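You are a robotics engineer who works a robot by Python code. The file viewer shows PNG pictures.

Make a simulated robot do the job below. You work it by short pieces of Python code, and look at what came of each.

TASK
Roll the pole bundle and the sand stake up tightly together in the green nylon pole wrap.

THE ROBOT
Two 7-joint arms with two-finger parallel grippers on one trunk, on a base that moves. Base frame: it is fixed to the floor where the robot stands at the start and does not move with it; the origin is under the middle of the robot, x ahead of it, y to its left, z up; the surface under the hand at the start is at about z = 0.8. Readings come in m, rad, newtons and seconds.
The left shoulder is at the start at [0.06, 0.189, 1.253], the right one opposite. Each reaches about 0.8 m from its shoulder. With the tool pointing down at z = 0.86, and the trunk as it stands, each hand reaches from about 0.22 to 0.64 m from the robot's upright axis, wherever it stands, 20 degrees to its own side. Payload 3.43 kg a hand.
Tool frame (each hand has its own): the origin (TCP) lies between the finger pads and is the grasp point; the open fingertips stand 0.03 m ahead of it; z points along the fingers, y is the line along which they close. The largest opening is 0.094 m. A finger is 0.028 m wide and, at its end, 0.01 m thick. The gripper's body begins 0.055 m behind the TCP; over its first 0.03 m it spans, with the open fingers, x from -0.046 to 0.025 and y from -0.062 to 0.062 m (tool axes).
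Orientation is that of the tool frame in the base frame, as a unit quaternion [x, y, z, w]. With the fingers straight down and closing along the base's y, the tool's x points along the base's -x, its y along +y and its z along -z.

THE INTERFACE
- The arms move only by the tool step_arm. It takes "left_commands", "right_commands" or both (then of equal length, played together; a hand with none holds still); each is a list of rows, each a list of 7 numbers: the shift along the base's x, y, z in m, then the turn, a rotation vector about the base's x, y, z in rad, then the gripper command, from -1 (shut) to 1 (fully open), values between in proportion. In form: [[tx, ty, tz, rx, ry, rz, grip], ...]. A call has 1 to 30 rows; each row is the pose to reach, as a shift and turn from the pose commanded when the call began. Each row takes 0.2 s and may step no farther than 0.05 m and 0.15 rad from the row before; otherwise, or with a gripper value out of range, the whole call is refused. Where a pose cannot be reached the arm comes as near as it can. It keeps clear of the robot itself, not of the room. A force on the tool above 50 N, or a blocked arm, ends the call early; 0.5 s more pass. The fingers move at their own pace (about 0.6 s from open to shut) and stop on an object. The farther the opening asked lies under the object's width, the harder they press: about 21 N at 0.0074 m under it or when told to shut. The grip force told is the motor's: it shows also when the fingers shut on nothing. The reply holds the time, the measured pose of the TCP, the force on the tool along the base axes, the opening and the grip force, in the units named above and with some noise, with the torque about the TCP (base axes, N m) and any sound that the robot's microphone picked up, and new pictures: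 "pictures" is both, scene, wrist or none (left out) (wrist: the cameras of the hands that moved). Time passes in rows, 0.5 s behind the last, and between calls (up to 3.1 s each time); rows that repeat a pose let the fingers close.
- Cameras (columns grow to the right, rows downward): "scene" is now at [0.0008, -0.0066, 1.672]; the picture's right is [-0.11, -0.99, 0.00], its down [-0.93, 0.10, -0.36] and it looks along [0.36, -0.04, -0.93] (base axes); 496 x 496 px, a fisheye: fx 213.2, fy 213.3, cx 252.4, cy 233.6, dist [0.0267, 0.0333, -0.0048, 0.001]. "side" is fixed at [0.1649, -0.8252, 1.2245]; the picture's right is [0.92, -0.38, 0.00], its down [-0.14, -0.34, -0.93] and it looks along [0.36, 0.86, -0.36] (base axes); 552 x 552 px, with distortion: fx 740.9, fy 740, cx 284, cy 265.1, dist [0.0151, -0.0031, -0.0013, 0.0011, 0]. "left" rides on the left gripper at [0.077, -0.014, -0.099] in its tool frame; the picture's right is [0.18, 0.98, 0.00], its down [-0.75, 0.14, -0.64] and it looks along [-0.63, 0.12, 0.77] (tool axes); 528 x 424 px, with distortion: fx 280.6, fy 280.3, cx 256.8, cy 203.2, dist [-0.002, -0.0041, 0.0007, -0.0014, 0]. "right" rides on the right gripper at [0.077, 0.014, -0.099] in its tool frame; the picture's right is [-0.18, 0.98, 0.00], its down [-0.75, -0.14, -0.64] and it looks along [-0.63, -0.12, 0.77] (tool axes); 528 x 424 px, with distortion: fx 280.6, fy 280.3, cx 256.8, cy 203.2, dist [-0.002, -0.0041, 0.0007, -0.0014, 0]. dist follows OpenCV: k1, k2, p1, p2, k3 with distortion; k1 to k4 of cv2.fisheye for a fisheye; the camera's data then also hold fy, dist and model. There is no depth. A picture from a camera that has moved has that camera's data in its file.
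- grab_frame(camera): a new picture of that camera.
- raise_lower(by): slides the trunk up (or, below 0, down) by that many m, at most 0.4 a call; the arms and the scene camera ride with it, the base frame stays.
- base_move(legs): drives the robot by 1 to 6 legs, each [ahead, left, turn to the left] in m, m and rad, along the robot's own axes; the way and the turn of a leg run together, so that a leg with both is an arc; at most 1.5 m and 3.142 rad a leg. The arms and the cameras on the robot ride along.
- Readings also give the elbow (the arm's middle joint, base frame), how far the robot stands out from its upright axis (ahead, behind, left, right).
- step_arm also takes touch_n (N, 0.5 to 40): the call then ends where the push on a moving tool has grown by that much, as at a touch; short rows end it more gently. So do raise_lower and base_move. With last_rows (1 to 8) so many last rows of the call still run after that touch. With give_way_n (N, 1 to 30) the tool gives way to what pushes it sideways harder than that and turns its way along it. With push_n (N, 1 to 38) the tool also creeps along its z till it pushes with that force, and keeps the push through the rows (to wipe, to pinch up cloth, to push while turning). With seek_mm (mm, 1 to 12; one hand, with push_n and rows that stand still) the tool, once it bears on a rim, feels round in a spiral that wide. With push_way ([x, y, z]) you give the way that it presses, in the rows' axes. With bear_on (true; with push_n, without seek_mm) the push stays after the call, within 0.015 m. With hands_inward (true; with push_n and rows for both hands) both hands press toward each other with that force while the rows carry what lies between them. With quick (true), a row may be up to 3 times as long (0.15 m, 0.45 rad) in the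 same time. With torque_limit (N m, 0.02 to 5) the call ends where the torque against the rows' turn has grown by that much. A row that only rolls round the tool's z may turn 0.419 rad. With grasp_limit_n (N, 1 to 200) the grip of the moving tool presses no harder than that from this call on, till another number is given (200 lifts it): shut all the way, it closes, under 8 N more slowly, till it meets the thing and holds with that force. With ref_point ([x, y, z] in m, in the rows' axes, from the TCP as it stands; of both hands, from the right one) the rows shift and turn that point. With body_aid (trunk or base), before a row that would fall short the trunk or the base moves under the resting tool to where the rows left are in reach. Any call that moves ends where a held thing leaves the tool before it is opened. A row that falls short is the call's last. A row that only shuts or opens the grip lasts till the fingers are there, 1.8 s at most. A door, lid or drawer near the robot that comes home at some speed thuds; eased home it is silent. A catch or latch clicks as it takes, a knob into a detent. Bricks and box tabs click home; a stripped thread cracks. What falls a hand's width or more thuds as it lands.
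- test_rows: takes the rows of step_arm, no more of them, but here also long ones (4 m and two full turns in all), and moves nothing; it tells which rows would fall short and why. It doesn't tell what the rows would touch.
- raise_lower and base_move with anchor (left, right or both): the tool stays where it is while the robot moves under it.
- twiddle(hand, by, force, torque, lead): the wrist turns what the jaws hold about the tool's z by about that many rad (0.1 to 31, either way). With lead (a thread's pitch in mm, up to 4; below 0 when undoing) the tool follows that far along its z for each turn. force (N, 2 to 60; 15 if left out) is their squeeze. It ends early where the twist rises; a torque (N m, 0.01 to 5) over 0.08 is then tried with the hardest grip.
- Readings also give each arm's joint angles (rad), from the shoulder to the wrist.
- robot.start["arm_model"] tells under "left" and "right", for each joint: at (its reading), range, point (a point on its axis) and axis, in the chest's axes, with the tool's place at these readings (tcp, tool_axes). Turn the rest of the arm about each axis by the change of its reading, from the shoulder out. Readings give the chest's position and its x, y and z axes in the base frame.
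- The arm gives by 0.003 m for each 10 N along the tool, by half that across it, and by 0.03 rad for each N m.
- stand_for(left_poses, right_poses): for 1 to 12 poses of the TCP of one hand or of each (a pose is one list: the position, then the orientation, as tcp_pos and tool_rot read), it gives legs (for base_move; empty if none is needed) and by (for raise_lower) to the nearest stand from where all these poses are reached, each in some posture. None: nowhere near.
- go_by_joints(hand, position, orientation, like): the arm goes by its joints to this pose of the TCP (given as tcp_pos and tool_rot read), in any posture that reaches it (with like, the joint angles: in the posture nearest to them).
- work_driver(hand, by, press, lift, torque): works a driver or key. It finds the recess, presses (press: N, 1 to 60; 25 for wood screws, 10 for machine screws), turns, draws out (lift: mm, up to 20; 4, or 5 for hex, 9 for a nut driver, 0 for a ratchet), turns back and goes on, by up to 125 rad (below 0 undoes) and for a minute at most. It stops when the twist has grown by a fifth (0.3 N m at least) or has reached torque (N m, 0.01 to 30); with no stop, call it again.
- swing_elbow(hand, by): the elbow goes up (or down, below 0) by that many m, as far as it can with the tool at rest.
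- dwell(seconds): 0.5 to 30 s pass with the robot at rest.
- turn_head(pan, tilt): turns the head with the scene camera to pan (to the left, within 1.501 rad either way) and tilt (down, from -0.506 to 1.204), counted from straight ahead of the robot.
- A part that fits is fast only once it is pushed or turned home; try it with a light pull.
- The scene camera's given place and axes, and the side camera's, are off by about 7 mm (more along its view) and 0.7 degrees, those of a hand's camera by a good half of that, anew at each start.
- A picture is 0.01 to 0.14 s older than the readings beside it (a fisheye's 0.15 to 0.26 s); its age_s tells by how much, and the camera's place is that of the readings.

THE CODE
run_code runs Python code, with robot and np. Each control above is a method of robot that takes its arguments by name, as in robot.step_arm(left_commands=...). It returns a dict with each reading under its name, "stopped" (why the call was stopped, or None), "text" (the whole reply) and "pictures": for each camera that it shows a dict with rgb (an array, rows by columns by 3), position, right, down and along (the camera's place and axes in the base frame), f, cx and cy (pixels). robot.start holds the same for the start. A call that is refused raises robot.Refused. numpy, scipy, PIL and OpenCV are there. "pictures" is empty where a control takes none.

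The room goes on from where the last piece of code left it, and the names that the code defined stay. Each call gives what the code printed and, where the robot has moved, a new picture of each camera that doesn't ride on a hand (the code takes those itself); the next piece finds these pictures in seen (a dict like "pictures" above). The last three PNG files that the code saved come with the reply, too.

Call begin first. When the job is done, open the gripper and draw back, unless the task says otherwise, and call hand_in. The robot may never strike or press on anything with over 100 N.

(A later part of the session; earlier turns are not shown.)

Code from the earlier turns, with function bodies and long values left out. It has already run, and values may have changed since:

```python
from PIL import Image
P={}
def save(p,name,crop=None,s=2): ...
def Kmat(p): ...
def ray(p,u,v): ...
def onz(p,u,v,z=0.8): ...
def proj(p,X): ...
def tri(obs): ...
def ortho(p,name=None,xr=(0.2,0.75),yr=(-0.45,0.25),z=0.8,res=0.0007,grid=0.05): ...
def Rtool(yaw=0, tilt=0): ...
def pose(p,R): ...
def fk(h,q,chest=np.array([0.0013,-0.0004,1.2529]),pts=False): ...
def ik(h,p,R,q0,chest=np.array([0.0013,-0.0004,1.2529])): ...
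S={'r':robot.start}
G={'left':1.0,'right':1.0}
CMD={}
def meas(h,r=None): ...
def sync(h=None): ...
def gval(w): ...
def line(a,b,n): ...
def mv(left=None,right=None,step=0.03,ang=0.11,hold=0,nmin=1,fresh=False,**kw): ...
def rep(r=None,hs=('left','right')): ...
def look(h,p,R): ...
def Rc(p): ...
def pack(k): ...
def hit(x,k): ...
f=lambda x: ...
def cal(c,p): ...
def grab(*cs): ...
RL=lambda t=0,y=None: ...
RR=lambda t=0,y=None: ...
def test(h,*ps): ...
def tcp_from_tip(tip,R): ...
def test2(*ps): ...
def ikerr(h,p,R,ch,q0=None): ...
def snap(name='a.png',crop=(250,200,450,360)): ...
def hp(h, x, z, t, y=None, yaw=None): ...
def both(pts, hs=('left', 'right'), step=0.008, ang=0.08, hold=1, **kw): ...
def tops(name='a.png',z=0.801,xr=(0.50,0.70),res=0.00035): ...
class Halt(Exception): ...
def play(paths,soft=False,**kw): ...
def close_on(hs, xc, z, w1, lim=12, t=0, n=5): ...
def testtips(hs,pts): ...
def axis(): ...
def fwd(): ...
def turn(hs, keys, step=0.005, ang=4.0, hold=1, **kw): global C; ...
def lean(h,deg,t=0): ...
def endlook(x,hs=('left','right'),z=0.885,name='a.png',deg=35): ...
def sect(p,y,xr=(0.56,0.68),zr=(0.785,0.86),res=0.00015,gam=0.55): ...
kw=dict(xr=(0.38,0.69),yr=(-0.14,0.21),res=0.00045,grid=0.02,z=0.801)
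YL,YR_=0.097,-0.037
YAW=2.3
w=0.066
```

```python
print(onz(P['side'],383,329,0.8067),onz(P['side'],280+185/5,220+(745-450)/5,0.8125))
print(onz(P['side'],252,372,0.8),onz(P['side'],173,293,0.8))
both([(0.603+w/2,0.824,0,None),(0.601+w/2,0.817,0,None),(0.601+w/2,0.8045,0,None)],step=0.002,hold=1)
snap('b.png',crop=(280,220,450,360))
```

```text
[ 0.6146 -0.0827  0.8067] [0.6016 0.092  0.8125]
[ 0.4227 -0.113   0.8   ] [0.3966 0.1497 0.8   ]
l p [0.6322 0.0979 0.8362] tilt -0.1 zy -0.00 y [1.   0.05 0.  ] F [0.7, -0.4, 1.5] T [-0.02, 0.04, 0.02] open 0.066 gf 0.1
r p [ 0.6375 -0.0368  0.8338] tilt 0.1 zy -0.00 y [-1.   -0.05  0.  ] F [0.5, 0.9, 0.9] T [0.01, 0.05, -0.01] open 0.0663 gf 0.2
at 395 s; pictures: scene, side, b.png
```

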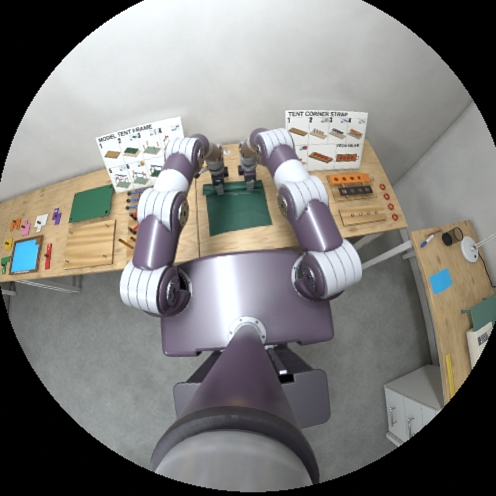

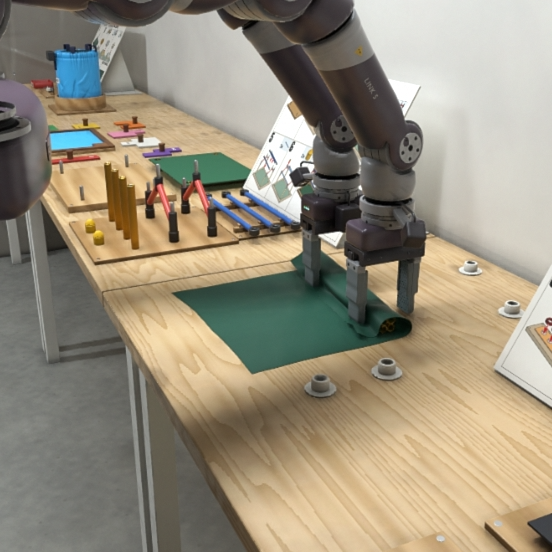

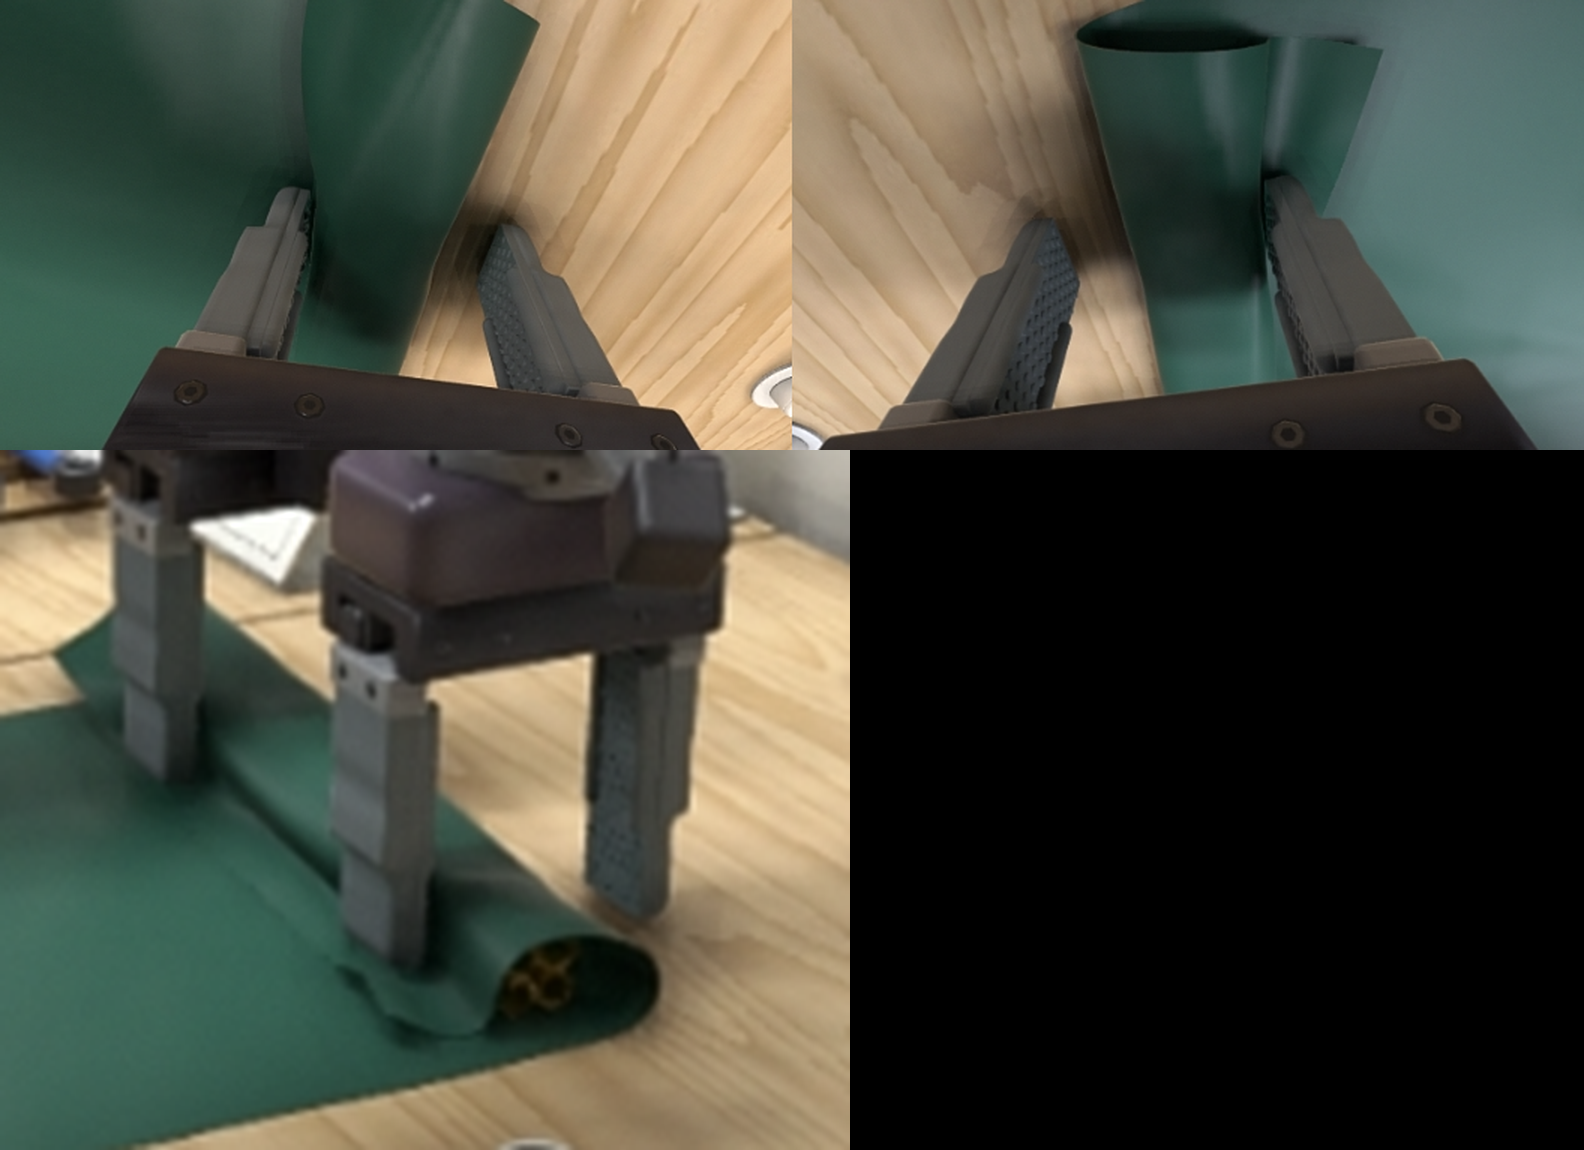

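```python
close_on(('left','right'),0.622,0.8042,0.044,lim=14,n=6)
snap('a.png',crop=(280,220,450,360))
C=np.array([0.6225,0.031,0.8135])
def lowlift(deg,w=0.040,d=0.0093,clear=0.0025,z0=0.8135):
    # lift of the core centre needed so the lower finger's outer tip clears the table
    t=np.radians(abs(deg)); need=(w/2+0.009)*np.sin(t)+d*np.cos(t)+0.8+clear
    return max(need-z0,0)
keys=[(-a,-0.0001*a,lowlift(a)+0.001*min(a/6,1)) for a in range(6,31,6)]
print(keys)
turn(('left','right'),keys,ang=0.8)
print(S['r']['left_joint angles'],S['r']['right_joint angles'])
snap('b.png',crop=(280,220,450,360))
```

```text
l p [0.6194 0.0971 0.8347] tilt -0.2 zy -0.01 y [1.   0.04 0.  ] F [-1.7, -1.3, 3.3] T [0.01, 0.06, -0.12] open 0.0394 gf 12.1
r p [ 0.6245 -0.0367  0.8341] tilt 0.2 zy -0.00 y [-1.   -0.04  0.  ] F [1.4, 2.3, 0.2] T [0.03, -0.07, -0.11] open 0.0392 gf 12.3
[(-6, -0.0006000000000000001, np.float64(0.002280379061686876)), (-12, -0.0012000000000000001, np.float64(0.005126211720539397)), (-18, -0.0018000000000000002, np.float64(0.007806318438418391)), (-24, -0.0024000000000000002, np.float64(0.010291335405274382)), (-30, -0.003, np.float64(0.012554036255195244))]
l p [0.6076 0.0972 0.843 ] tilt -30.2 zy 0.02 y [0.86 0.04 0.5 ] F [-2.3, 0.9, -2.7] T [0.12, 0.13, -0.14] open 0.0394 gf 11.9
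r p [ 0.612  -0.036   0.8443] tilt -29.6 zy 0.02 y [-0.87 -0.04 -0.49] F [1.3, -0.3, 1.3] T [0.06, -0.11, -0.09] open 0.0392 gf 12.1
[-0.335, 0.621, 1.449, 0.527, -1.321, 0.187, 0.077] [-0.309, 0.637, 1.407, 0.559, -1.323, 0.141, -0.014]
at 407 s; pictures: scene, side, a.png, b.png
```

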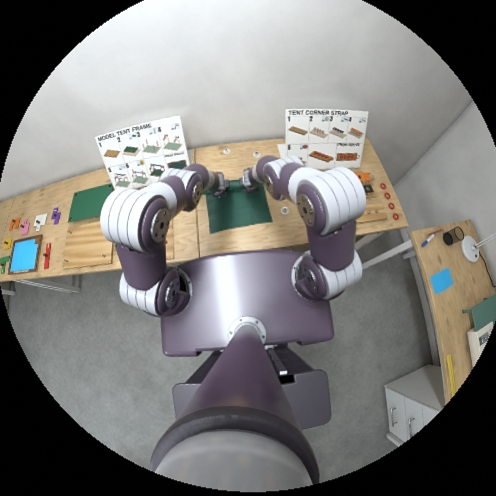

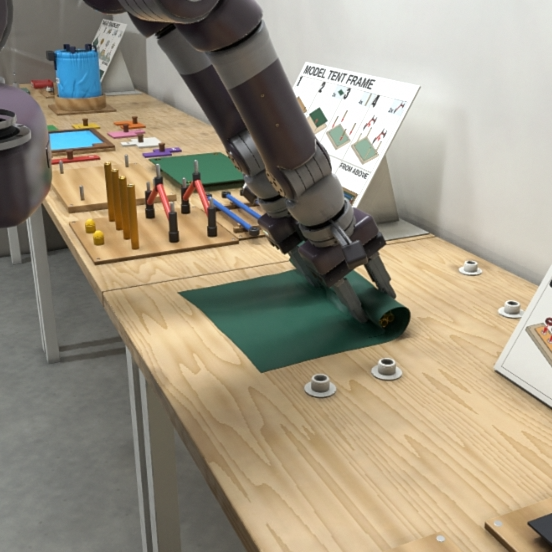

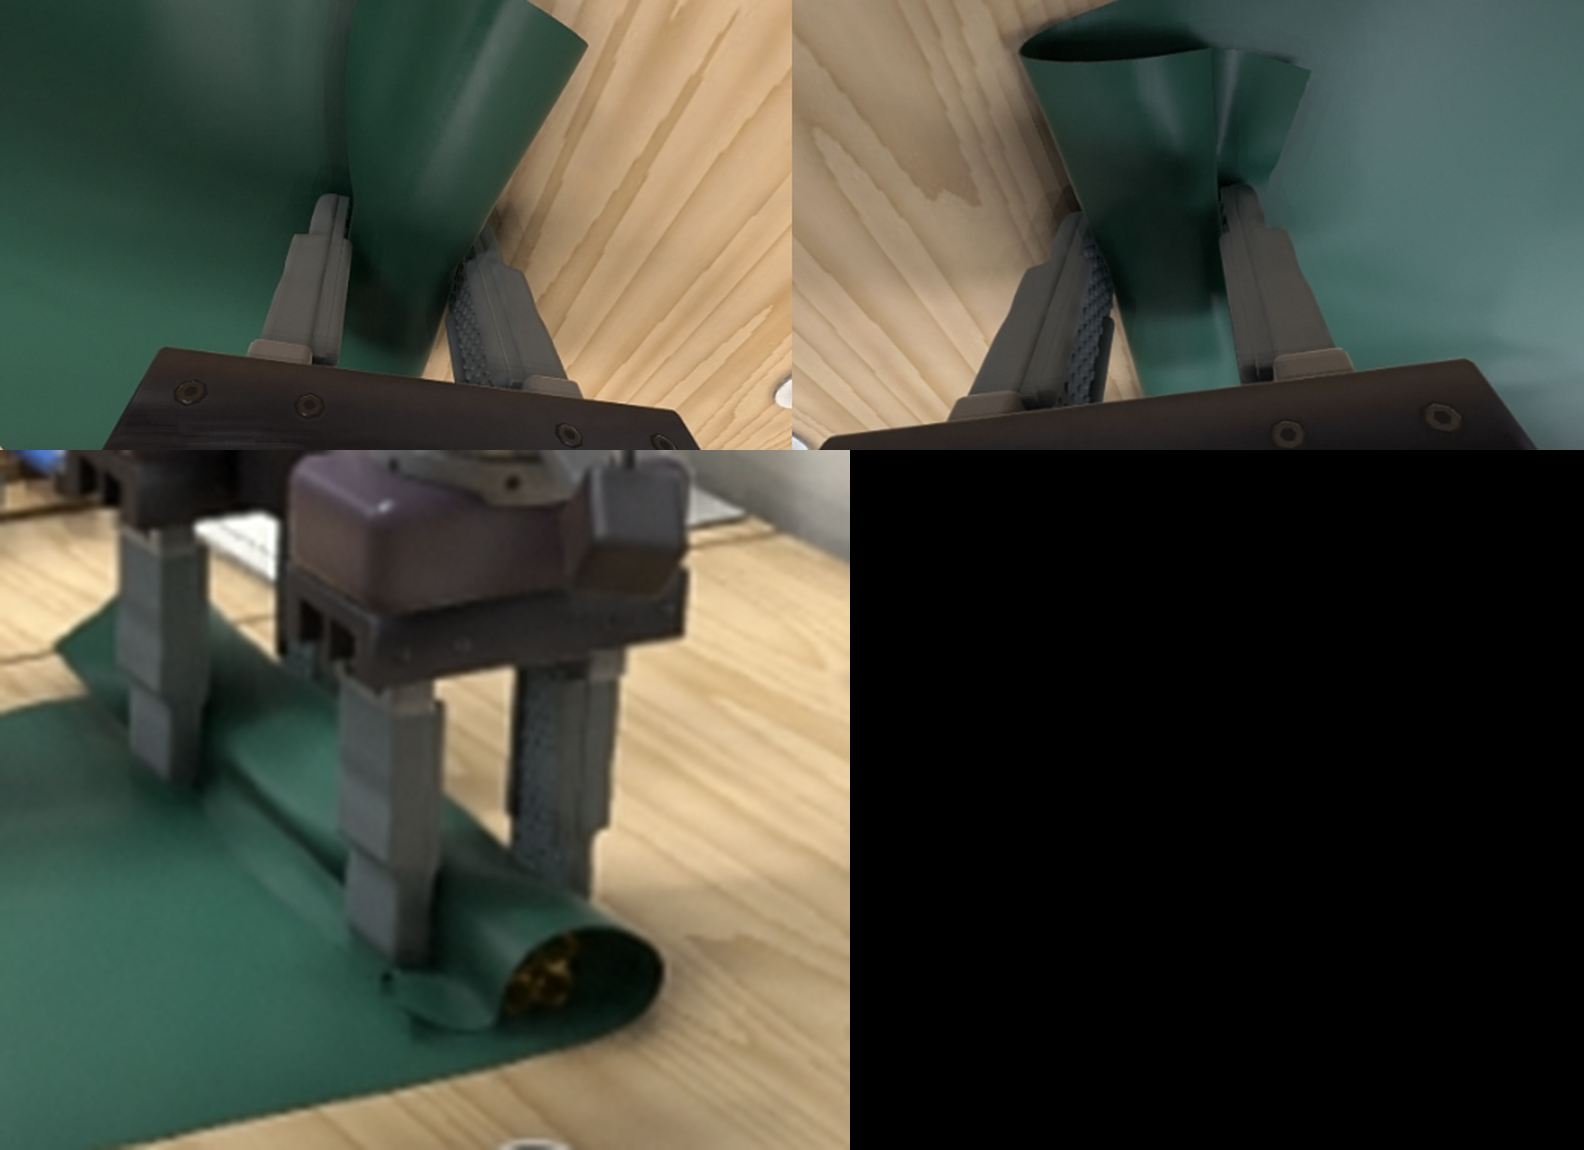

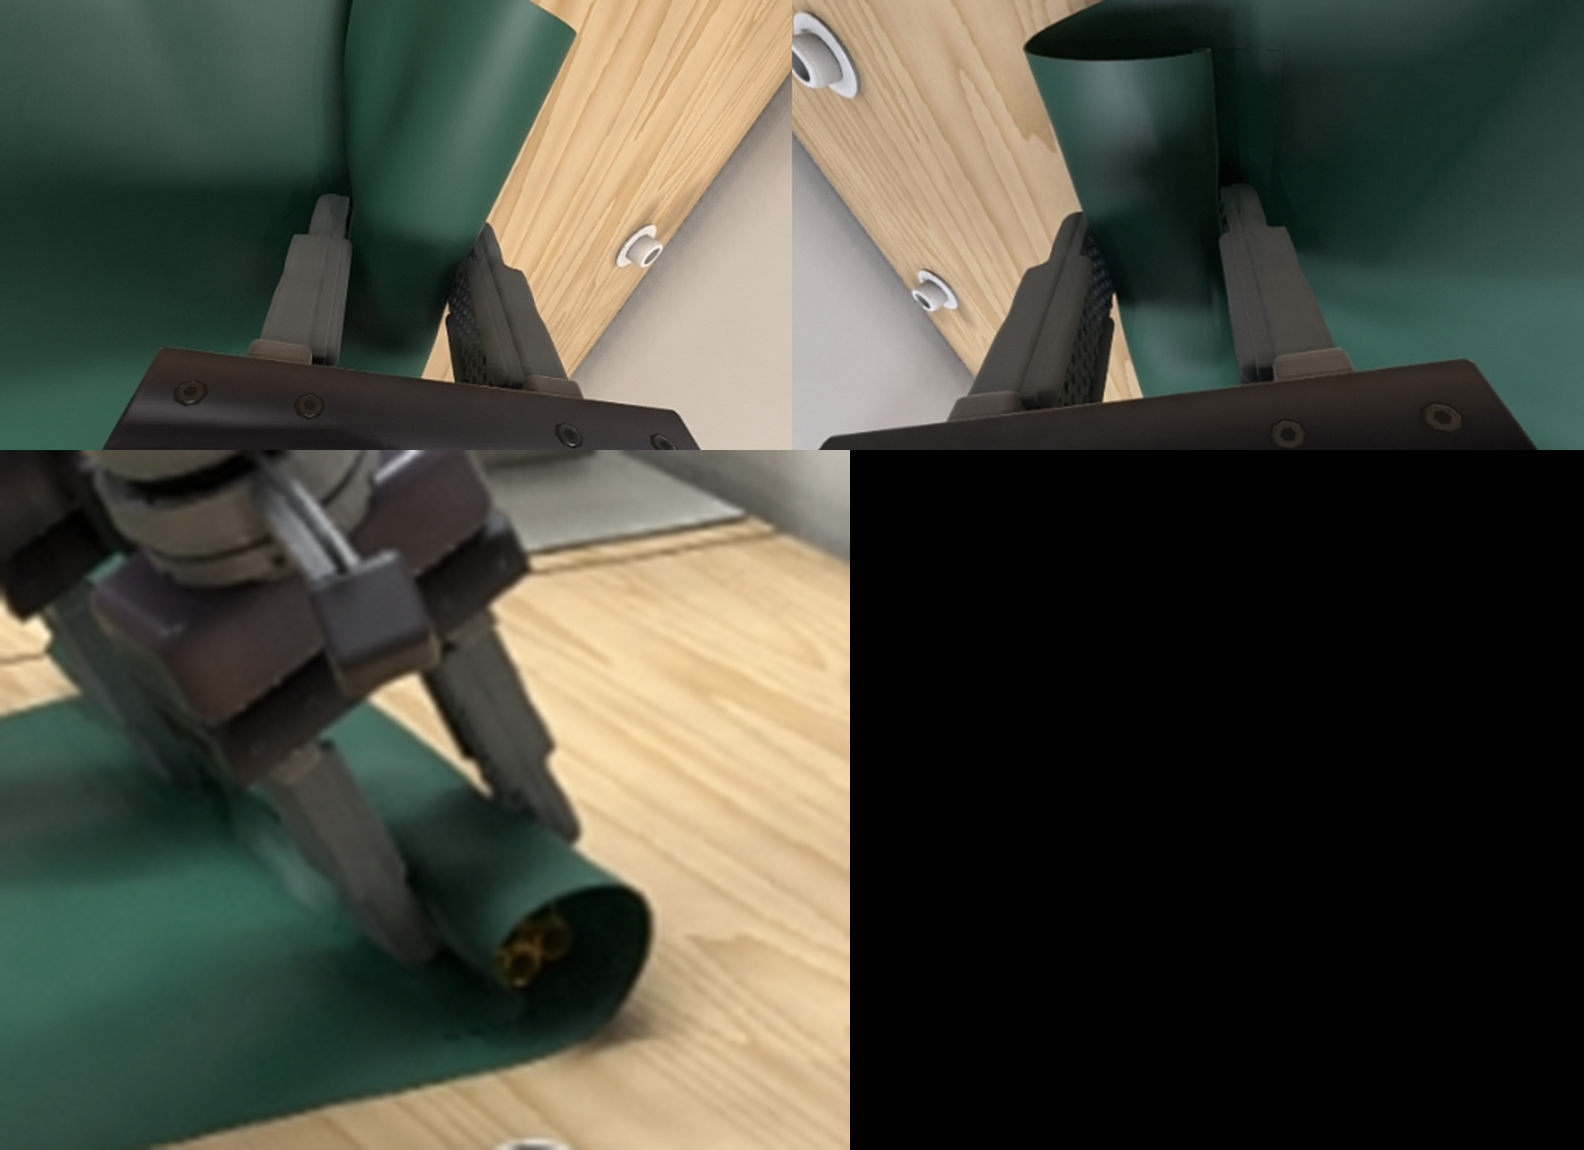

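```python
l0=lowlift(30)+0.001
keys=[(-(a-30),0.0,lowlift(a)+0.001-l0) for a in (36,42,48,54,60,66)]
turn(('left','right'),keys,ang=0.8)
print(C,S['r']['left_joint angles'],S['r']['right_joint angles'])
snap('b.png',crop=(280,220,450,360))
```

```text
l p [0.5983 0.096  0.8408] tilt -66.2 zy 0.03 y [0.4  0.02 0.91] F [-0.6, -1.7, -1.3] T [-0.09, 0.08, -0.02] open 0.0394 gf 12.3
r p [ 0.6015 -0.0376  0.8425] tilt -65.6 zy 0.03 y [-0.41 -0.02 -0.91] F [-0.7, 2.2, 0.9] T [0.14, -0.1, 0.0] open 0.039 gf 12.3
[0.6195 0.0309 0.8338] [-0.447, 0.852, 1.672, 0.298, -2.562, 0.878, 1.386] [-0.391, 0.833, 1.681, 0.319, -2.709, 0.86, 1.428]
at 418 s; pictures: scene, side, b.png
```

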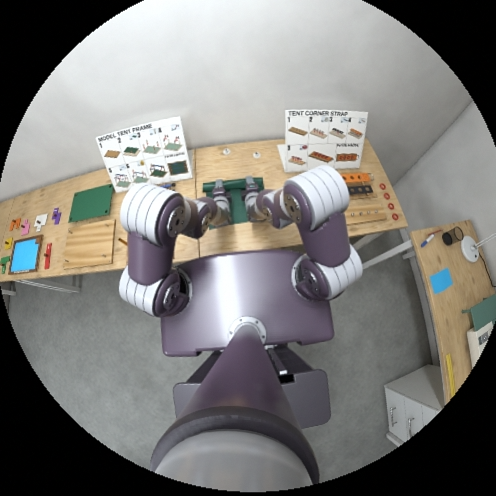

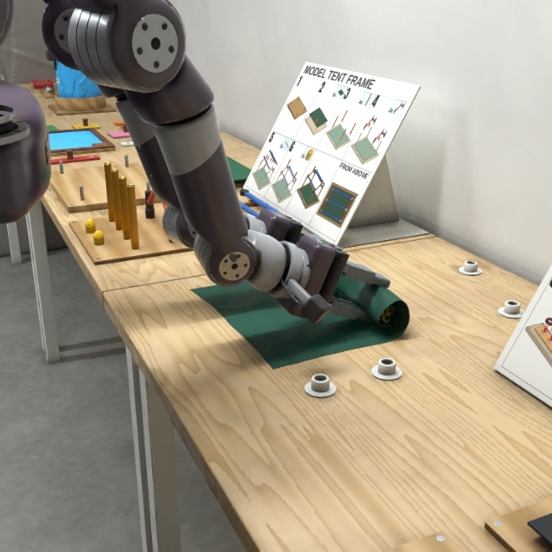

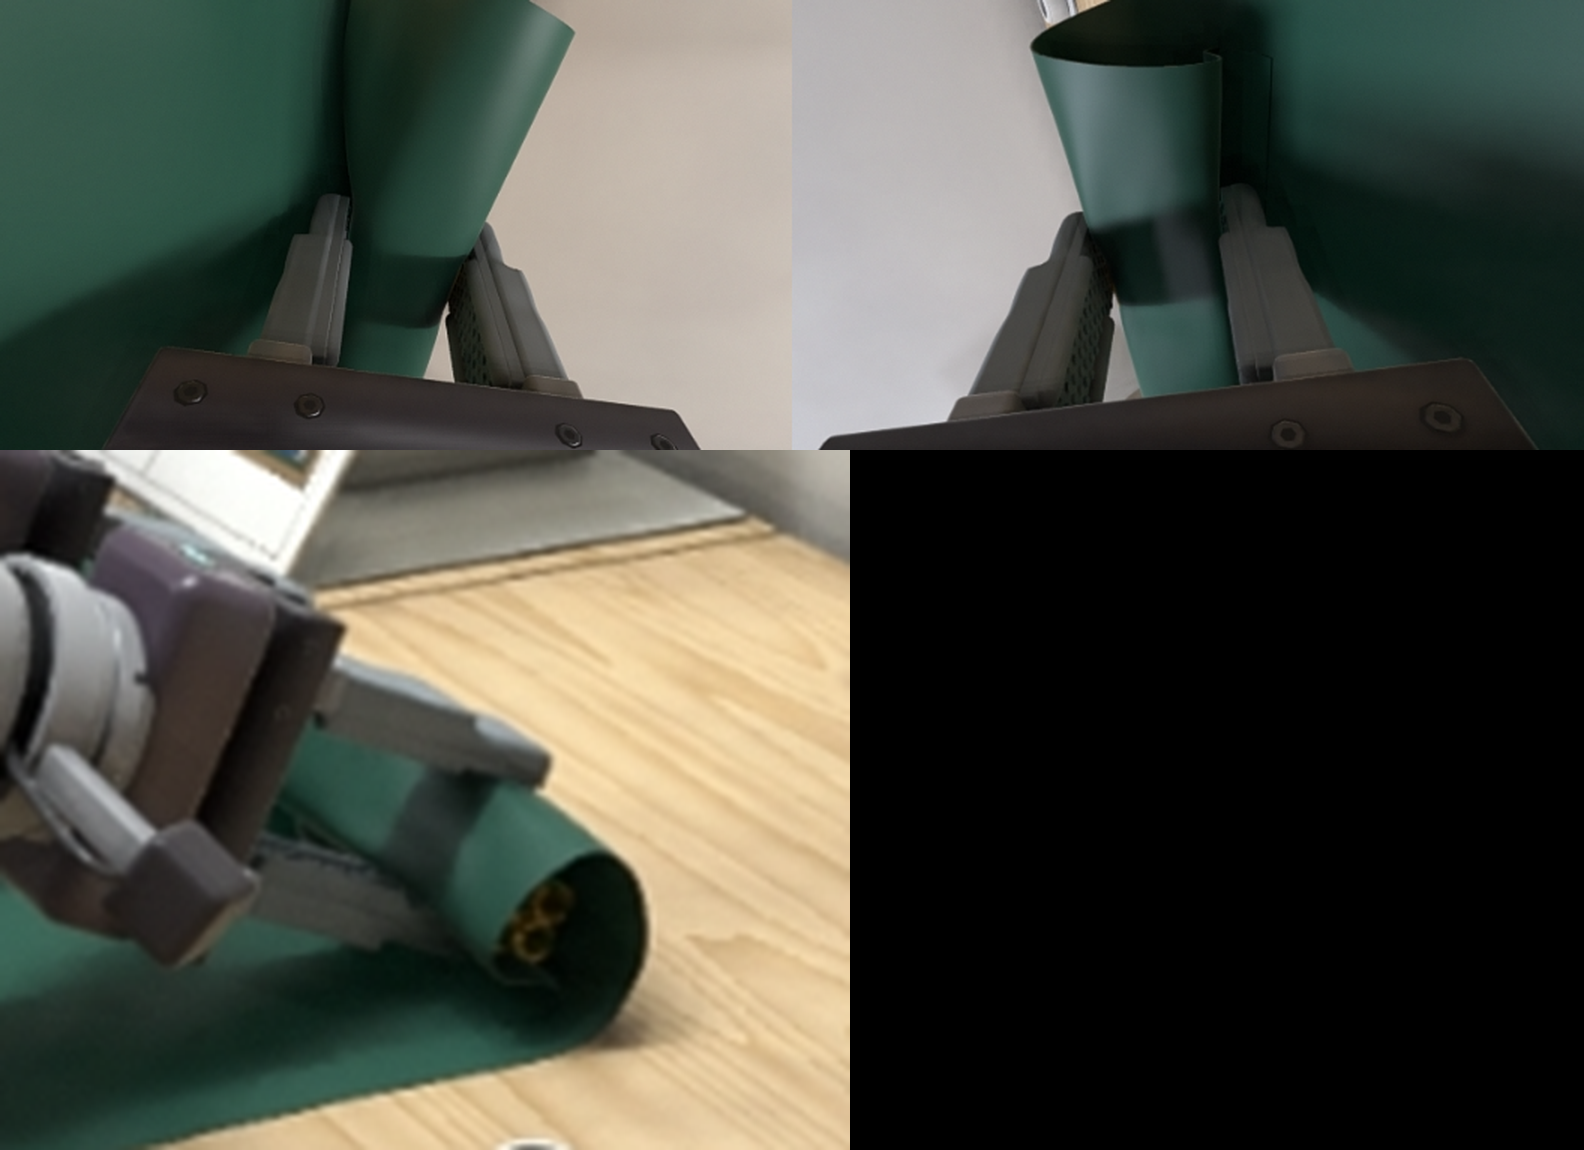

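```python
turn(('left','right'),[(0,0.012,0.003),(-10,0.026,0.008)],ang=0.8,step=0.003)
print(C,S['r']['left_joint angles'],S['r']['right_joint angles'])
def tilt_of(h):
    z=CMD[h][1].apply([0,0,1]); return np.degrees(np.arctan2(-z@fwd(),-z[2]))
def release_low(hs,dw=0.014,drop=0.0015,back=0.04,w0=None):
    # open, keeping the lower (near) finger almost still, then draw back along the fingers
    paths={}
    for h in hs:
        p0,R=CMD[h]; z=R.apply([0,0,1]); u=np.cross(z,axis()); u=u if u@(fwd()+[0,0,1])>0 else -u
        w=S['r'][h+'_opening']; n=int(round(dw/0.0035)); L=[]
        for k in range(1,n+2):
            L.append((p0+u*(dw/2-drop)*min(k/n,1),R,G[h] if k==1 else gval(w+dw*(k-1)/n)))
        L+=[L[-1]]*2; p1=L[-1][0]; g=L[-1][2]; m=int(np.ceil(back/0.005))
        L+=[(p1-z*back*k/m,R,g) for k in range(1,m+1)]
        paths[h]=L
    return play(paths)
release_low(('right',))
snap('a.png',crop=(280,220,450,360))
mv(right=(CMD['right'][0]+[0,0,0.045],None,None),step=0.012,verbose=False)
both([(0.625,0.893,-45,None),(0.640,0.893,-12,gval(0.066)),(0.645,0.89,0,None)],hs=('right',),ang=0.035,step=0.01)
snap('b.png',crop=(280,220,450,360))
```

```text
l p [0.6256 0.0967 0.8469] tilt -75.5 zy 0.03 y [0.25 0.01 0.97] F [-1.1, -0.7, -2.3] T [0.07, 0.1, -0.03] open 0.0397 gf 12.5
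r p [ 0.6273 -0.0361  0.8453] tilt -76.0 zy 0.03 y [-0.24 -0.01 -0.97] F [0.9, -0.7, 1.5] T [0.19, -0.09, -0.06] open 0.0385 gf 13.6
[0.6455 0.0319 0.8418] [-0.421, 0.963, 1.662, 0.122, -2.606, 0.972, 1.368] [-0.379, 0.974, 1.67, 0.112, -2.731, 0.969, 1.415]
!! ended early/off 0.0405
r p [ 0.6295 -0.0357  0.8504] tilt -75.5 zy 0.03 y [-0.25 -0.01 -0.97] F [0.6, -0.1, -0.3] T [0.0, 0.04, 0.0] open 0.0524 gf 0.0
  t 424.0 ['right hand out of reach, approached as far as the arm can: row 8 (row 8: joint 3, 6 at its end (1 is at the shoulder); short by 0.006 m and 0.0 rad)']
Traceback (most recent call last):
  File "code55", line 18, in <module>
    release_low(('right',))
    ~~~~~~~~~~~^^^^^^^^^^^^
  File "code55", line 17, in release_low
    return play(paths)
  File "code29", line 6, in play
    if not S['ok'] and not soft and not ('touch_n' in kw and r.get('stopped')): raise Halt('ended early')
                                                                                ^^^^^^^^^^^^^^^^^^^^^^^^^
Halt: ended early
at 424 s; pictures: scene, side
```

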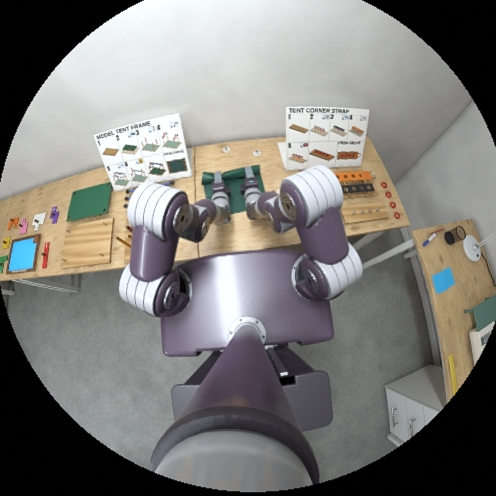

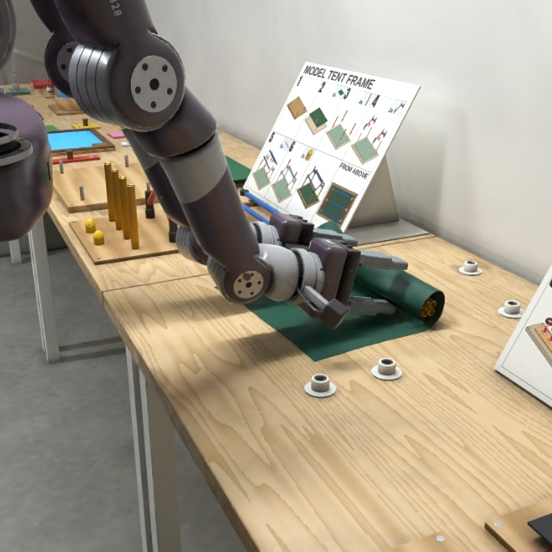

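```python
G['right']=gval(0.0525)
snap('a.png',crop=(300,210,470,350))
def tip_of(h):
    p,R=CMD[h]; t=p+R.apply([0,0,0.03]); return t[0]+(t[1]-0.031)*np.tan(np.radians(YAW)),t[2]
x,z=tip_of('right');print(x,z,tilt_of('right'))
both([(x-0.002,z-0.001,-73,None),(x-0.012,z-0.0005,-69,None),(x-0.024,z+0.003,-64,None),(x-0.040,z+0.011,-58,None),(x-0.045,z+0.05,-52,None)],hs=('right',),step=0.005,ang=0.03)
both([(0.632,0.90,-35,gval(0.07)),(0.642,0.90,-12,None),(0.645,0.895,0,None)],hs=('right',),ang=0.035,step=0.01)
snap('b.png',crop=(300,210,470,350))
```

```text
0.6558911273413592 0.8428982604870636 -75.51892822605053
r p [ 0.59   -0.0372  0.9124] tilt -51.9 zy 0.03 y [-0.62 -0.02 -0.79] F [0.1, 0.5, -0.3] T [0.02, 0.0, -0.06] open 0.0524 gf 0.1
r p [ 0.6502 -0.0371  0.9263] tilt 0.1 zy 0.01 y [-1.   -0.04  0.  ] F [0.9, 0.6, -0.7] T [-0.01, 0.01, -0.01] open 0.07 gf 0.2
at 435 s; pictures: scene, side, a.png, b.png
```

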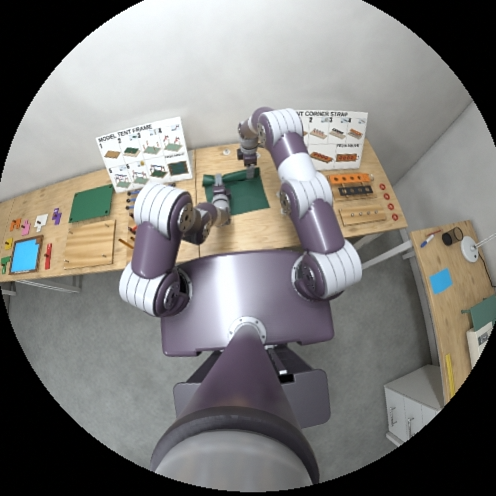

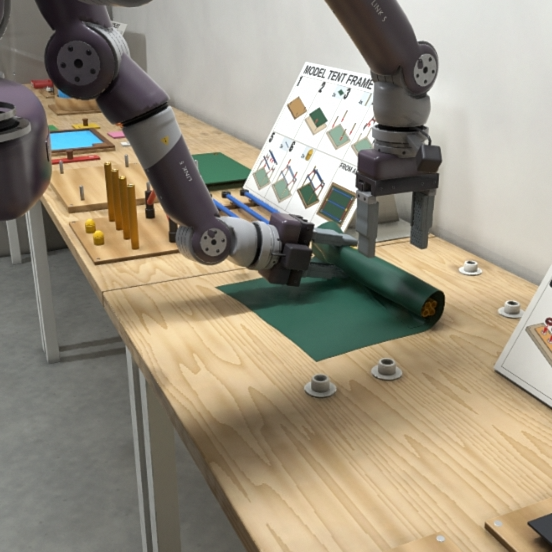

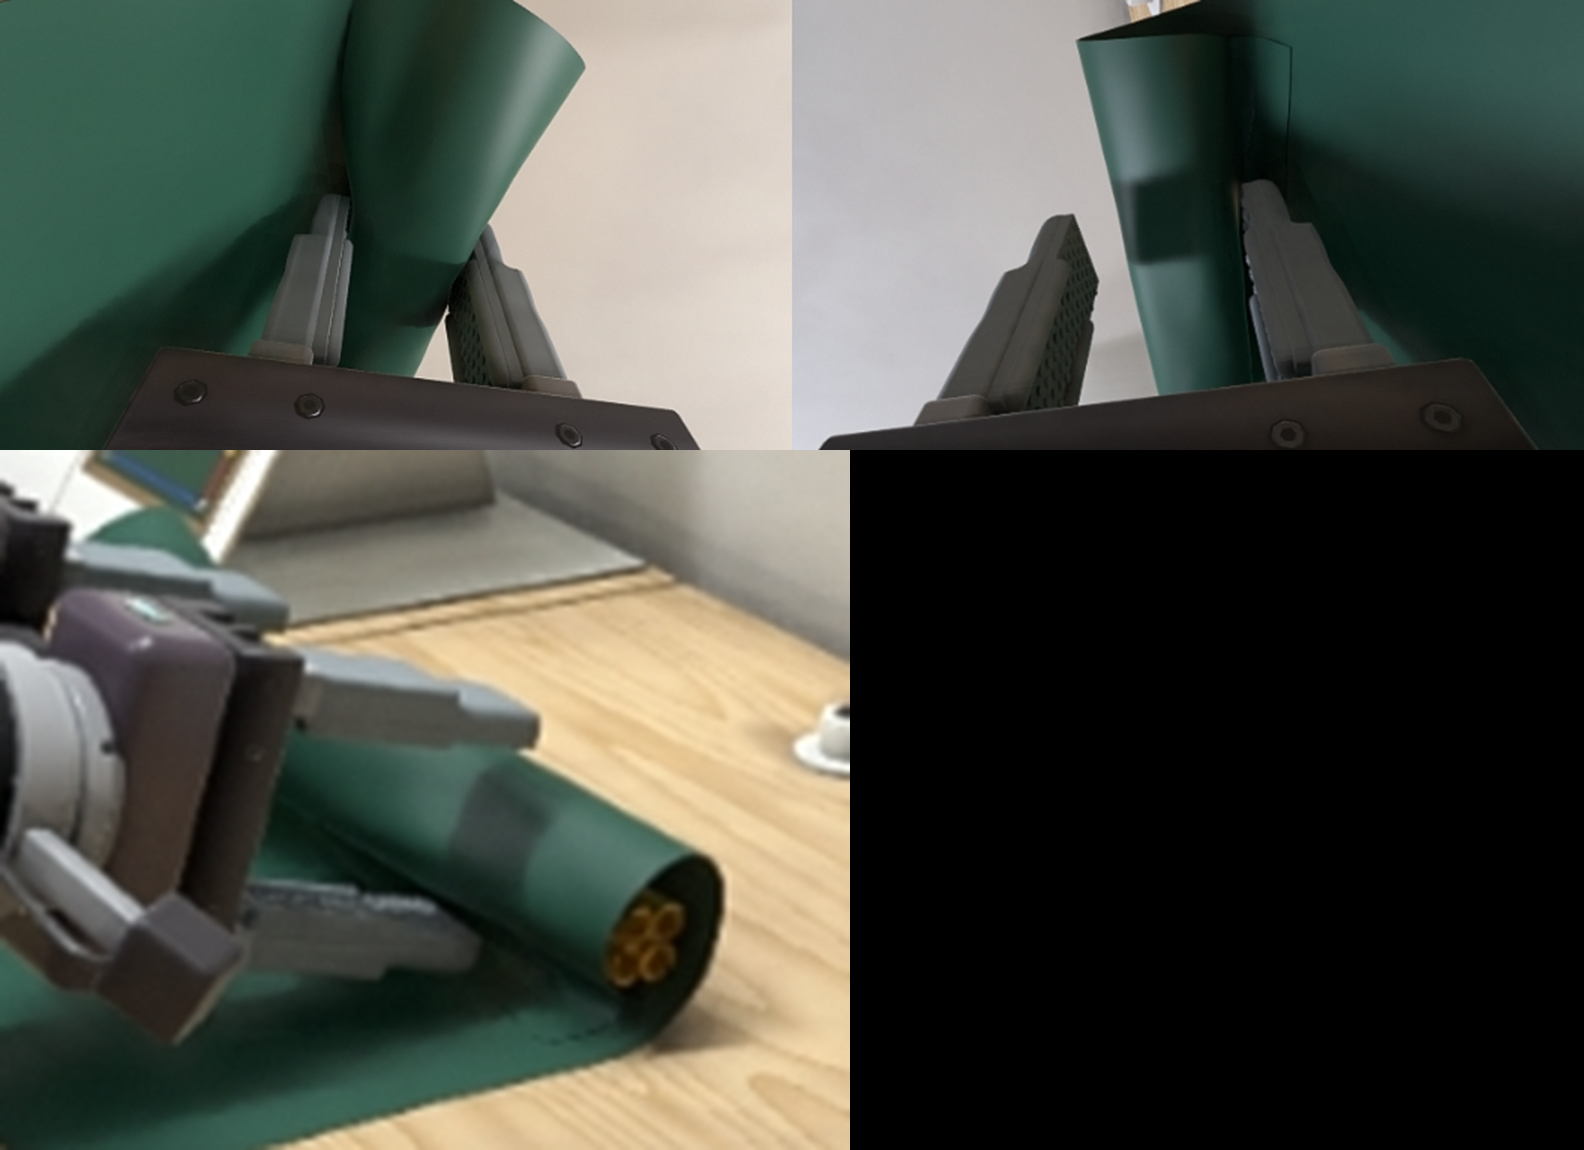

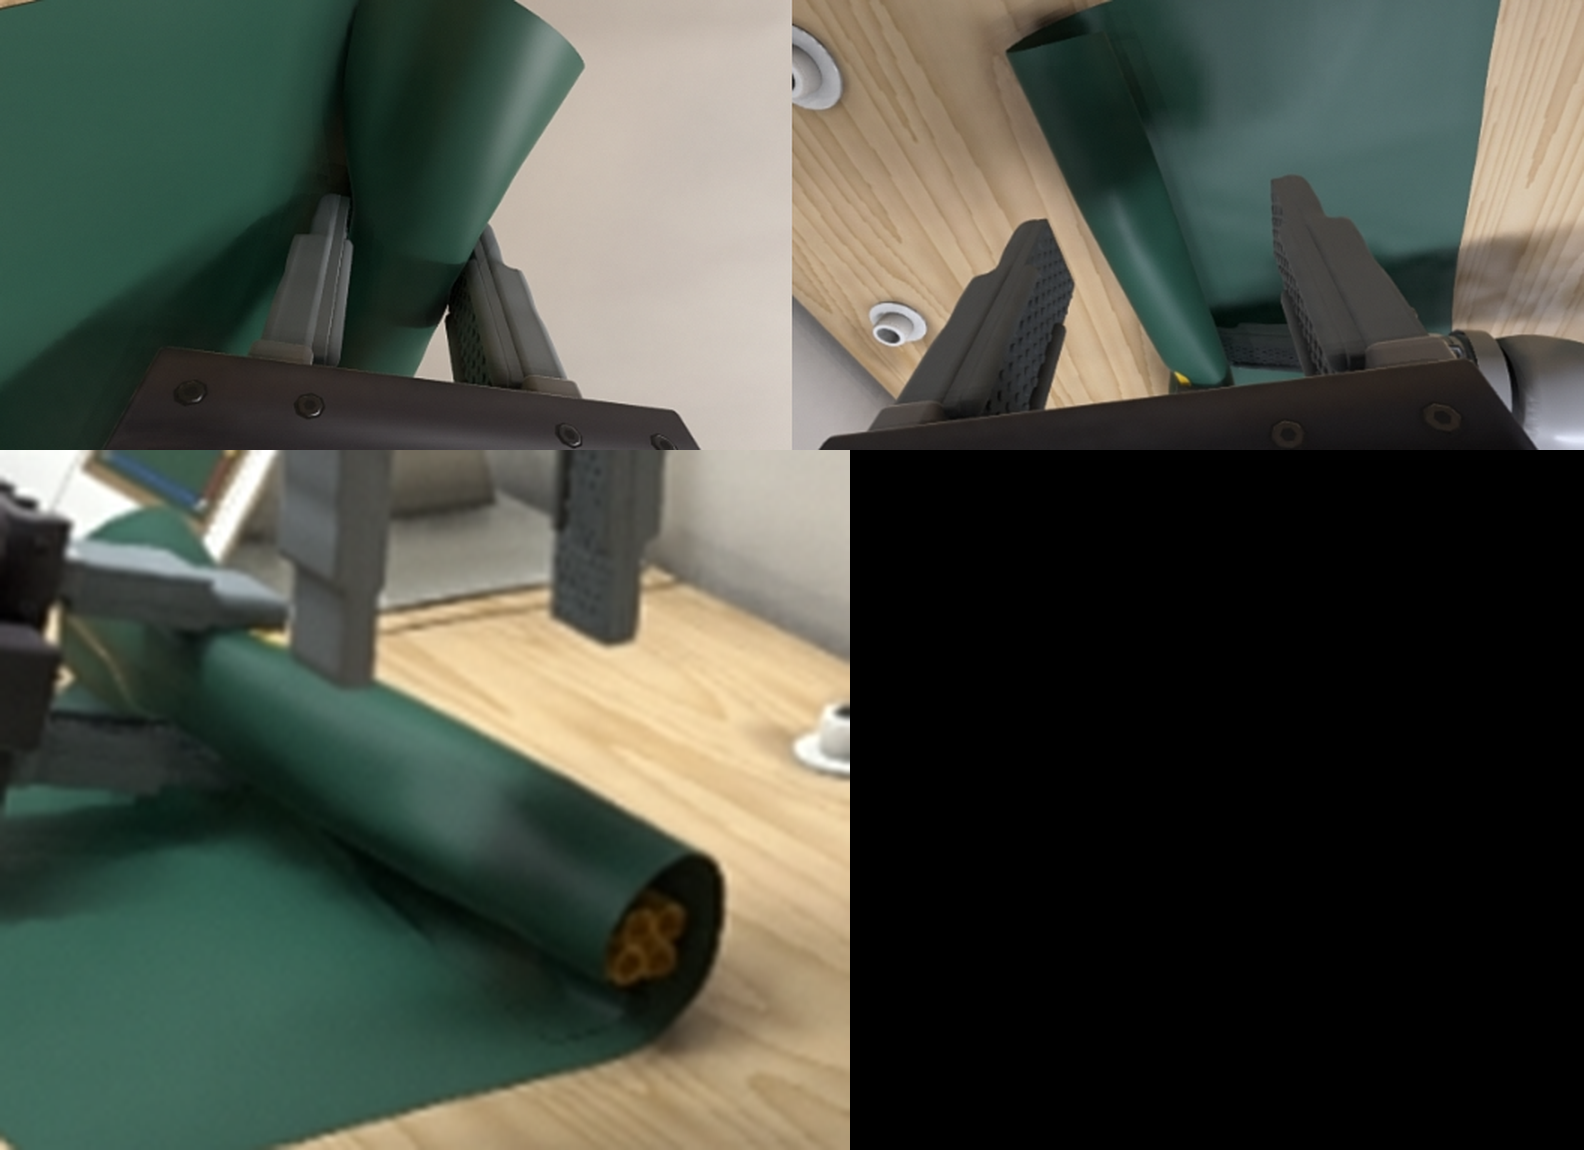

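```python
def ony(p,u,v,y):
    r=ray(p,u,v); o=np.array(p['position']); return o+r*(y-o[1])/r[1]
print(ony(P['side'],429.6,308,-0.080))
rep(hs=['left'])
ortho(P['right'],'a.png',xr=(0.56,0.72),yr=(-0.12,0.14),res=0.00025,grid=0.01,z=0.835)
Image.fromarray(sect(P['side'],-0.08,xr=(0.60,0.72),zr=(0.79,0.88))).save('b.png')
```

```text
[ 0.6856 -0.08    0.8232]
l p [0.6263 0.0962 0.8471] tilt -75.3 zy 0.04 y [0.25 0.01 0.97] F [-0.8, -0.5, -1.4] T [0.05, 0.05, 0.01] open 0.0388 gf 12.0
at 435 s; pictures: a.png, b.png
```

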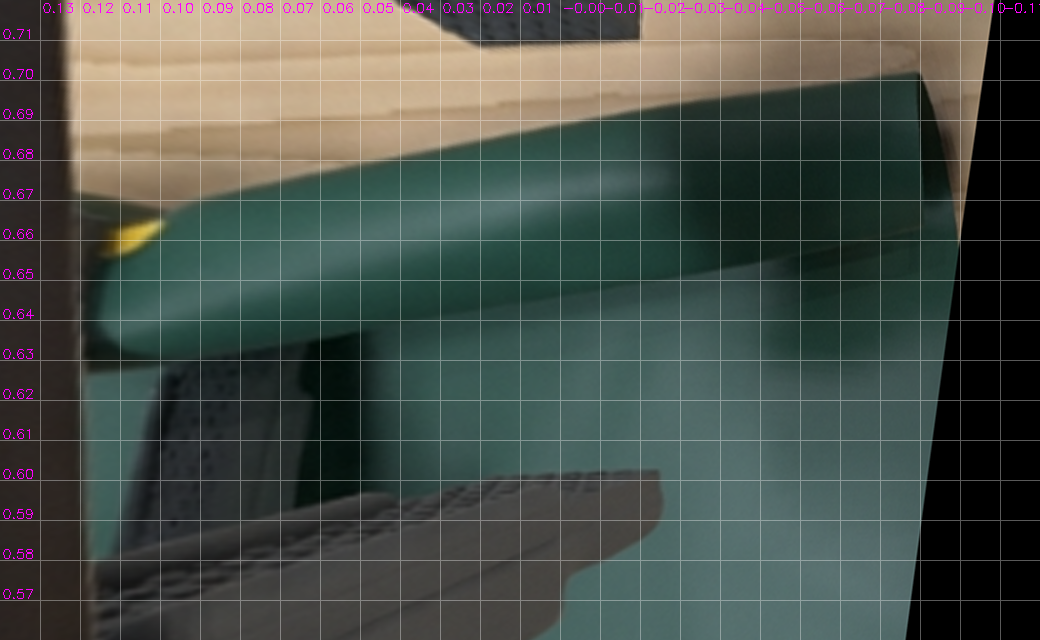

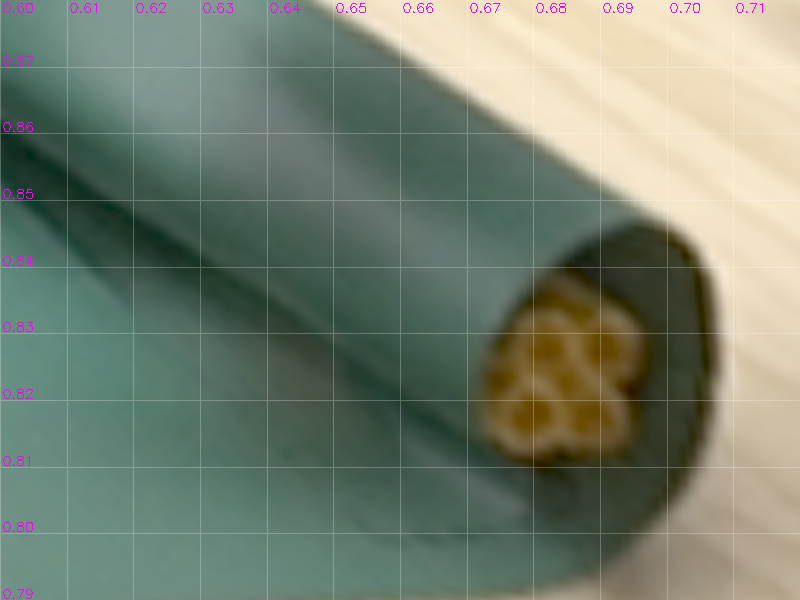

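```python
a=onz(P['side'],317,360);b=onz(P['side'],218,287);print(a,b,np.degrees(np.arctan2(a[0]-b[0],b[1]-a[1])))
c=onz(P['side'],410,335);print(c,np.degrees(np.arctan2(c[1]-a[1],c[0]-a[0])))
for y in(0.03,0.02,0.01):
    xx=0.662+(0.03-y)*0.18
    test('right',([xx,y,0.91],RR(0,10)),([xx,y,0.842],RR(0,10)))
print(S['r']['chest position'])
```

```text
[ 0.5056 -0.1152  0.8   ] [0.4645 0.1466 0.8   ] 8.918852514578255
[ 0.6453 -0.0995  0.8   ] 6.420027617969325
every row is in reach
every row is in reach
every row is in reach
[0.0818, 0.0307, 1.2189]
at 435 s; pictures: scene, side
```

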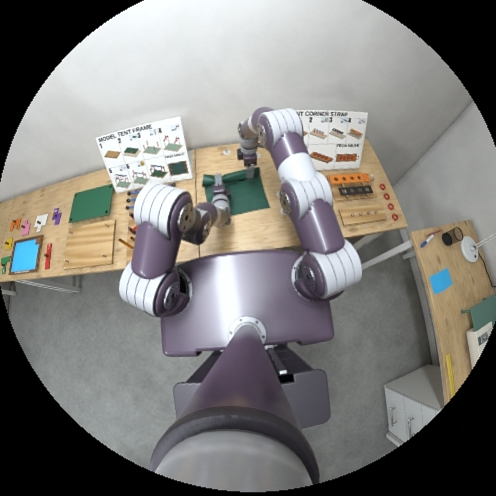

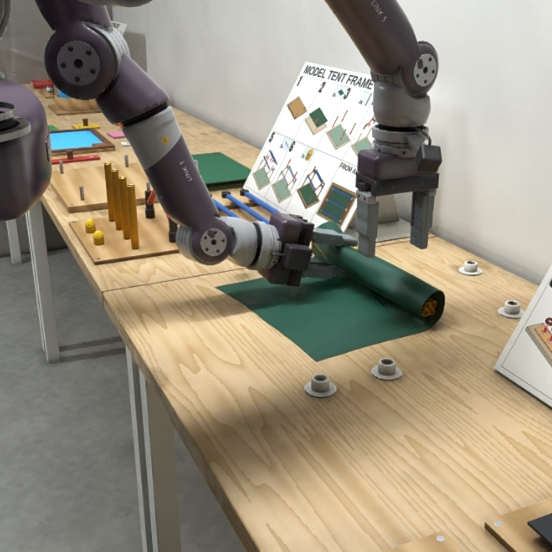

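```python
Rr=RR(0,9)
mv(right=([0.660,0.026,0.925],Rr,gval(0.062)),step=0.012,ang=0.05,hold=1)
mv(right=([0.660,0.026,0.842],Rr,None),step=0.006,hold=1,touch_n=4)
snap('a.png',crop=(300,210,470,350))
p=CMD['right'][0]
L=[(p+[-0.0025*min(k/5,1),0,0],Rr,gval(0.062-0.004*k)) for k in range(1,8)]+[(p+[-0.0025,0,0],Rr,-1)]*5
play({'right':L},grasp_limit_n=16); rep(hs=['left'])
snap('b.png',crop=(300,210,470,350))
```

```text
r p [0.6614 0.0269 0.9253] tilt -0.3 zy -0.00 y [-0.99 -0.15 -0.01] F [-0.2, 0.1, 0.5] T [0.01, -0.04, 0.0] open 0.0618 gf 0.1
r p [0.6618 0.0262 0.8431] tilt -0.2 zy -0.00 y [-0.99 -0.15 -0.  ] F [0.3, 0.4, 0.7] T [-0.01, 0.01, 0.03] open 0.0618 gf 0.0
r p [0.6588 0.0245 0.8431] tilt 0.2 zy 0.00 y [-0.99 -0.15  0.  ] F [0.9, -0.4, 2.8] T [0.03, 0.11, -0.06] open 0.0268 gf 14.2
l p [0.6256 0.0971 0.8463] tilt -75.3 zy 0.03 y [0.25 0.   0.97] F [-1.8, 0.8, -3.5] T [0.25, 0.02, -0.03] open 0.039 gf 11.1
at 445 s; pictures: scene, side, a.png, b.png
```

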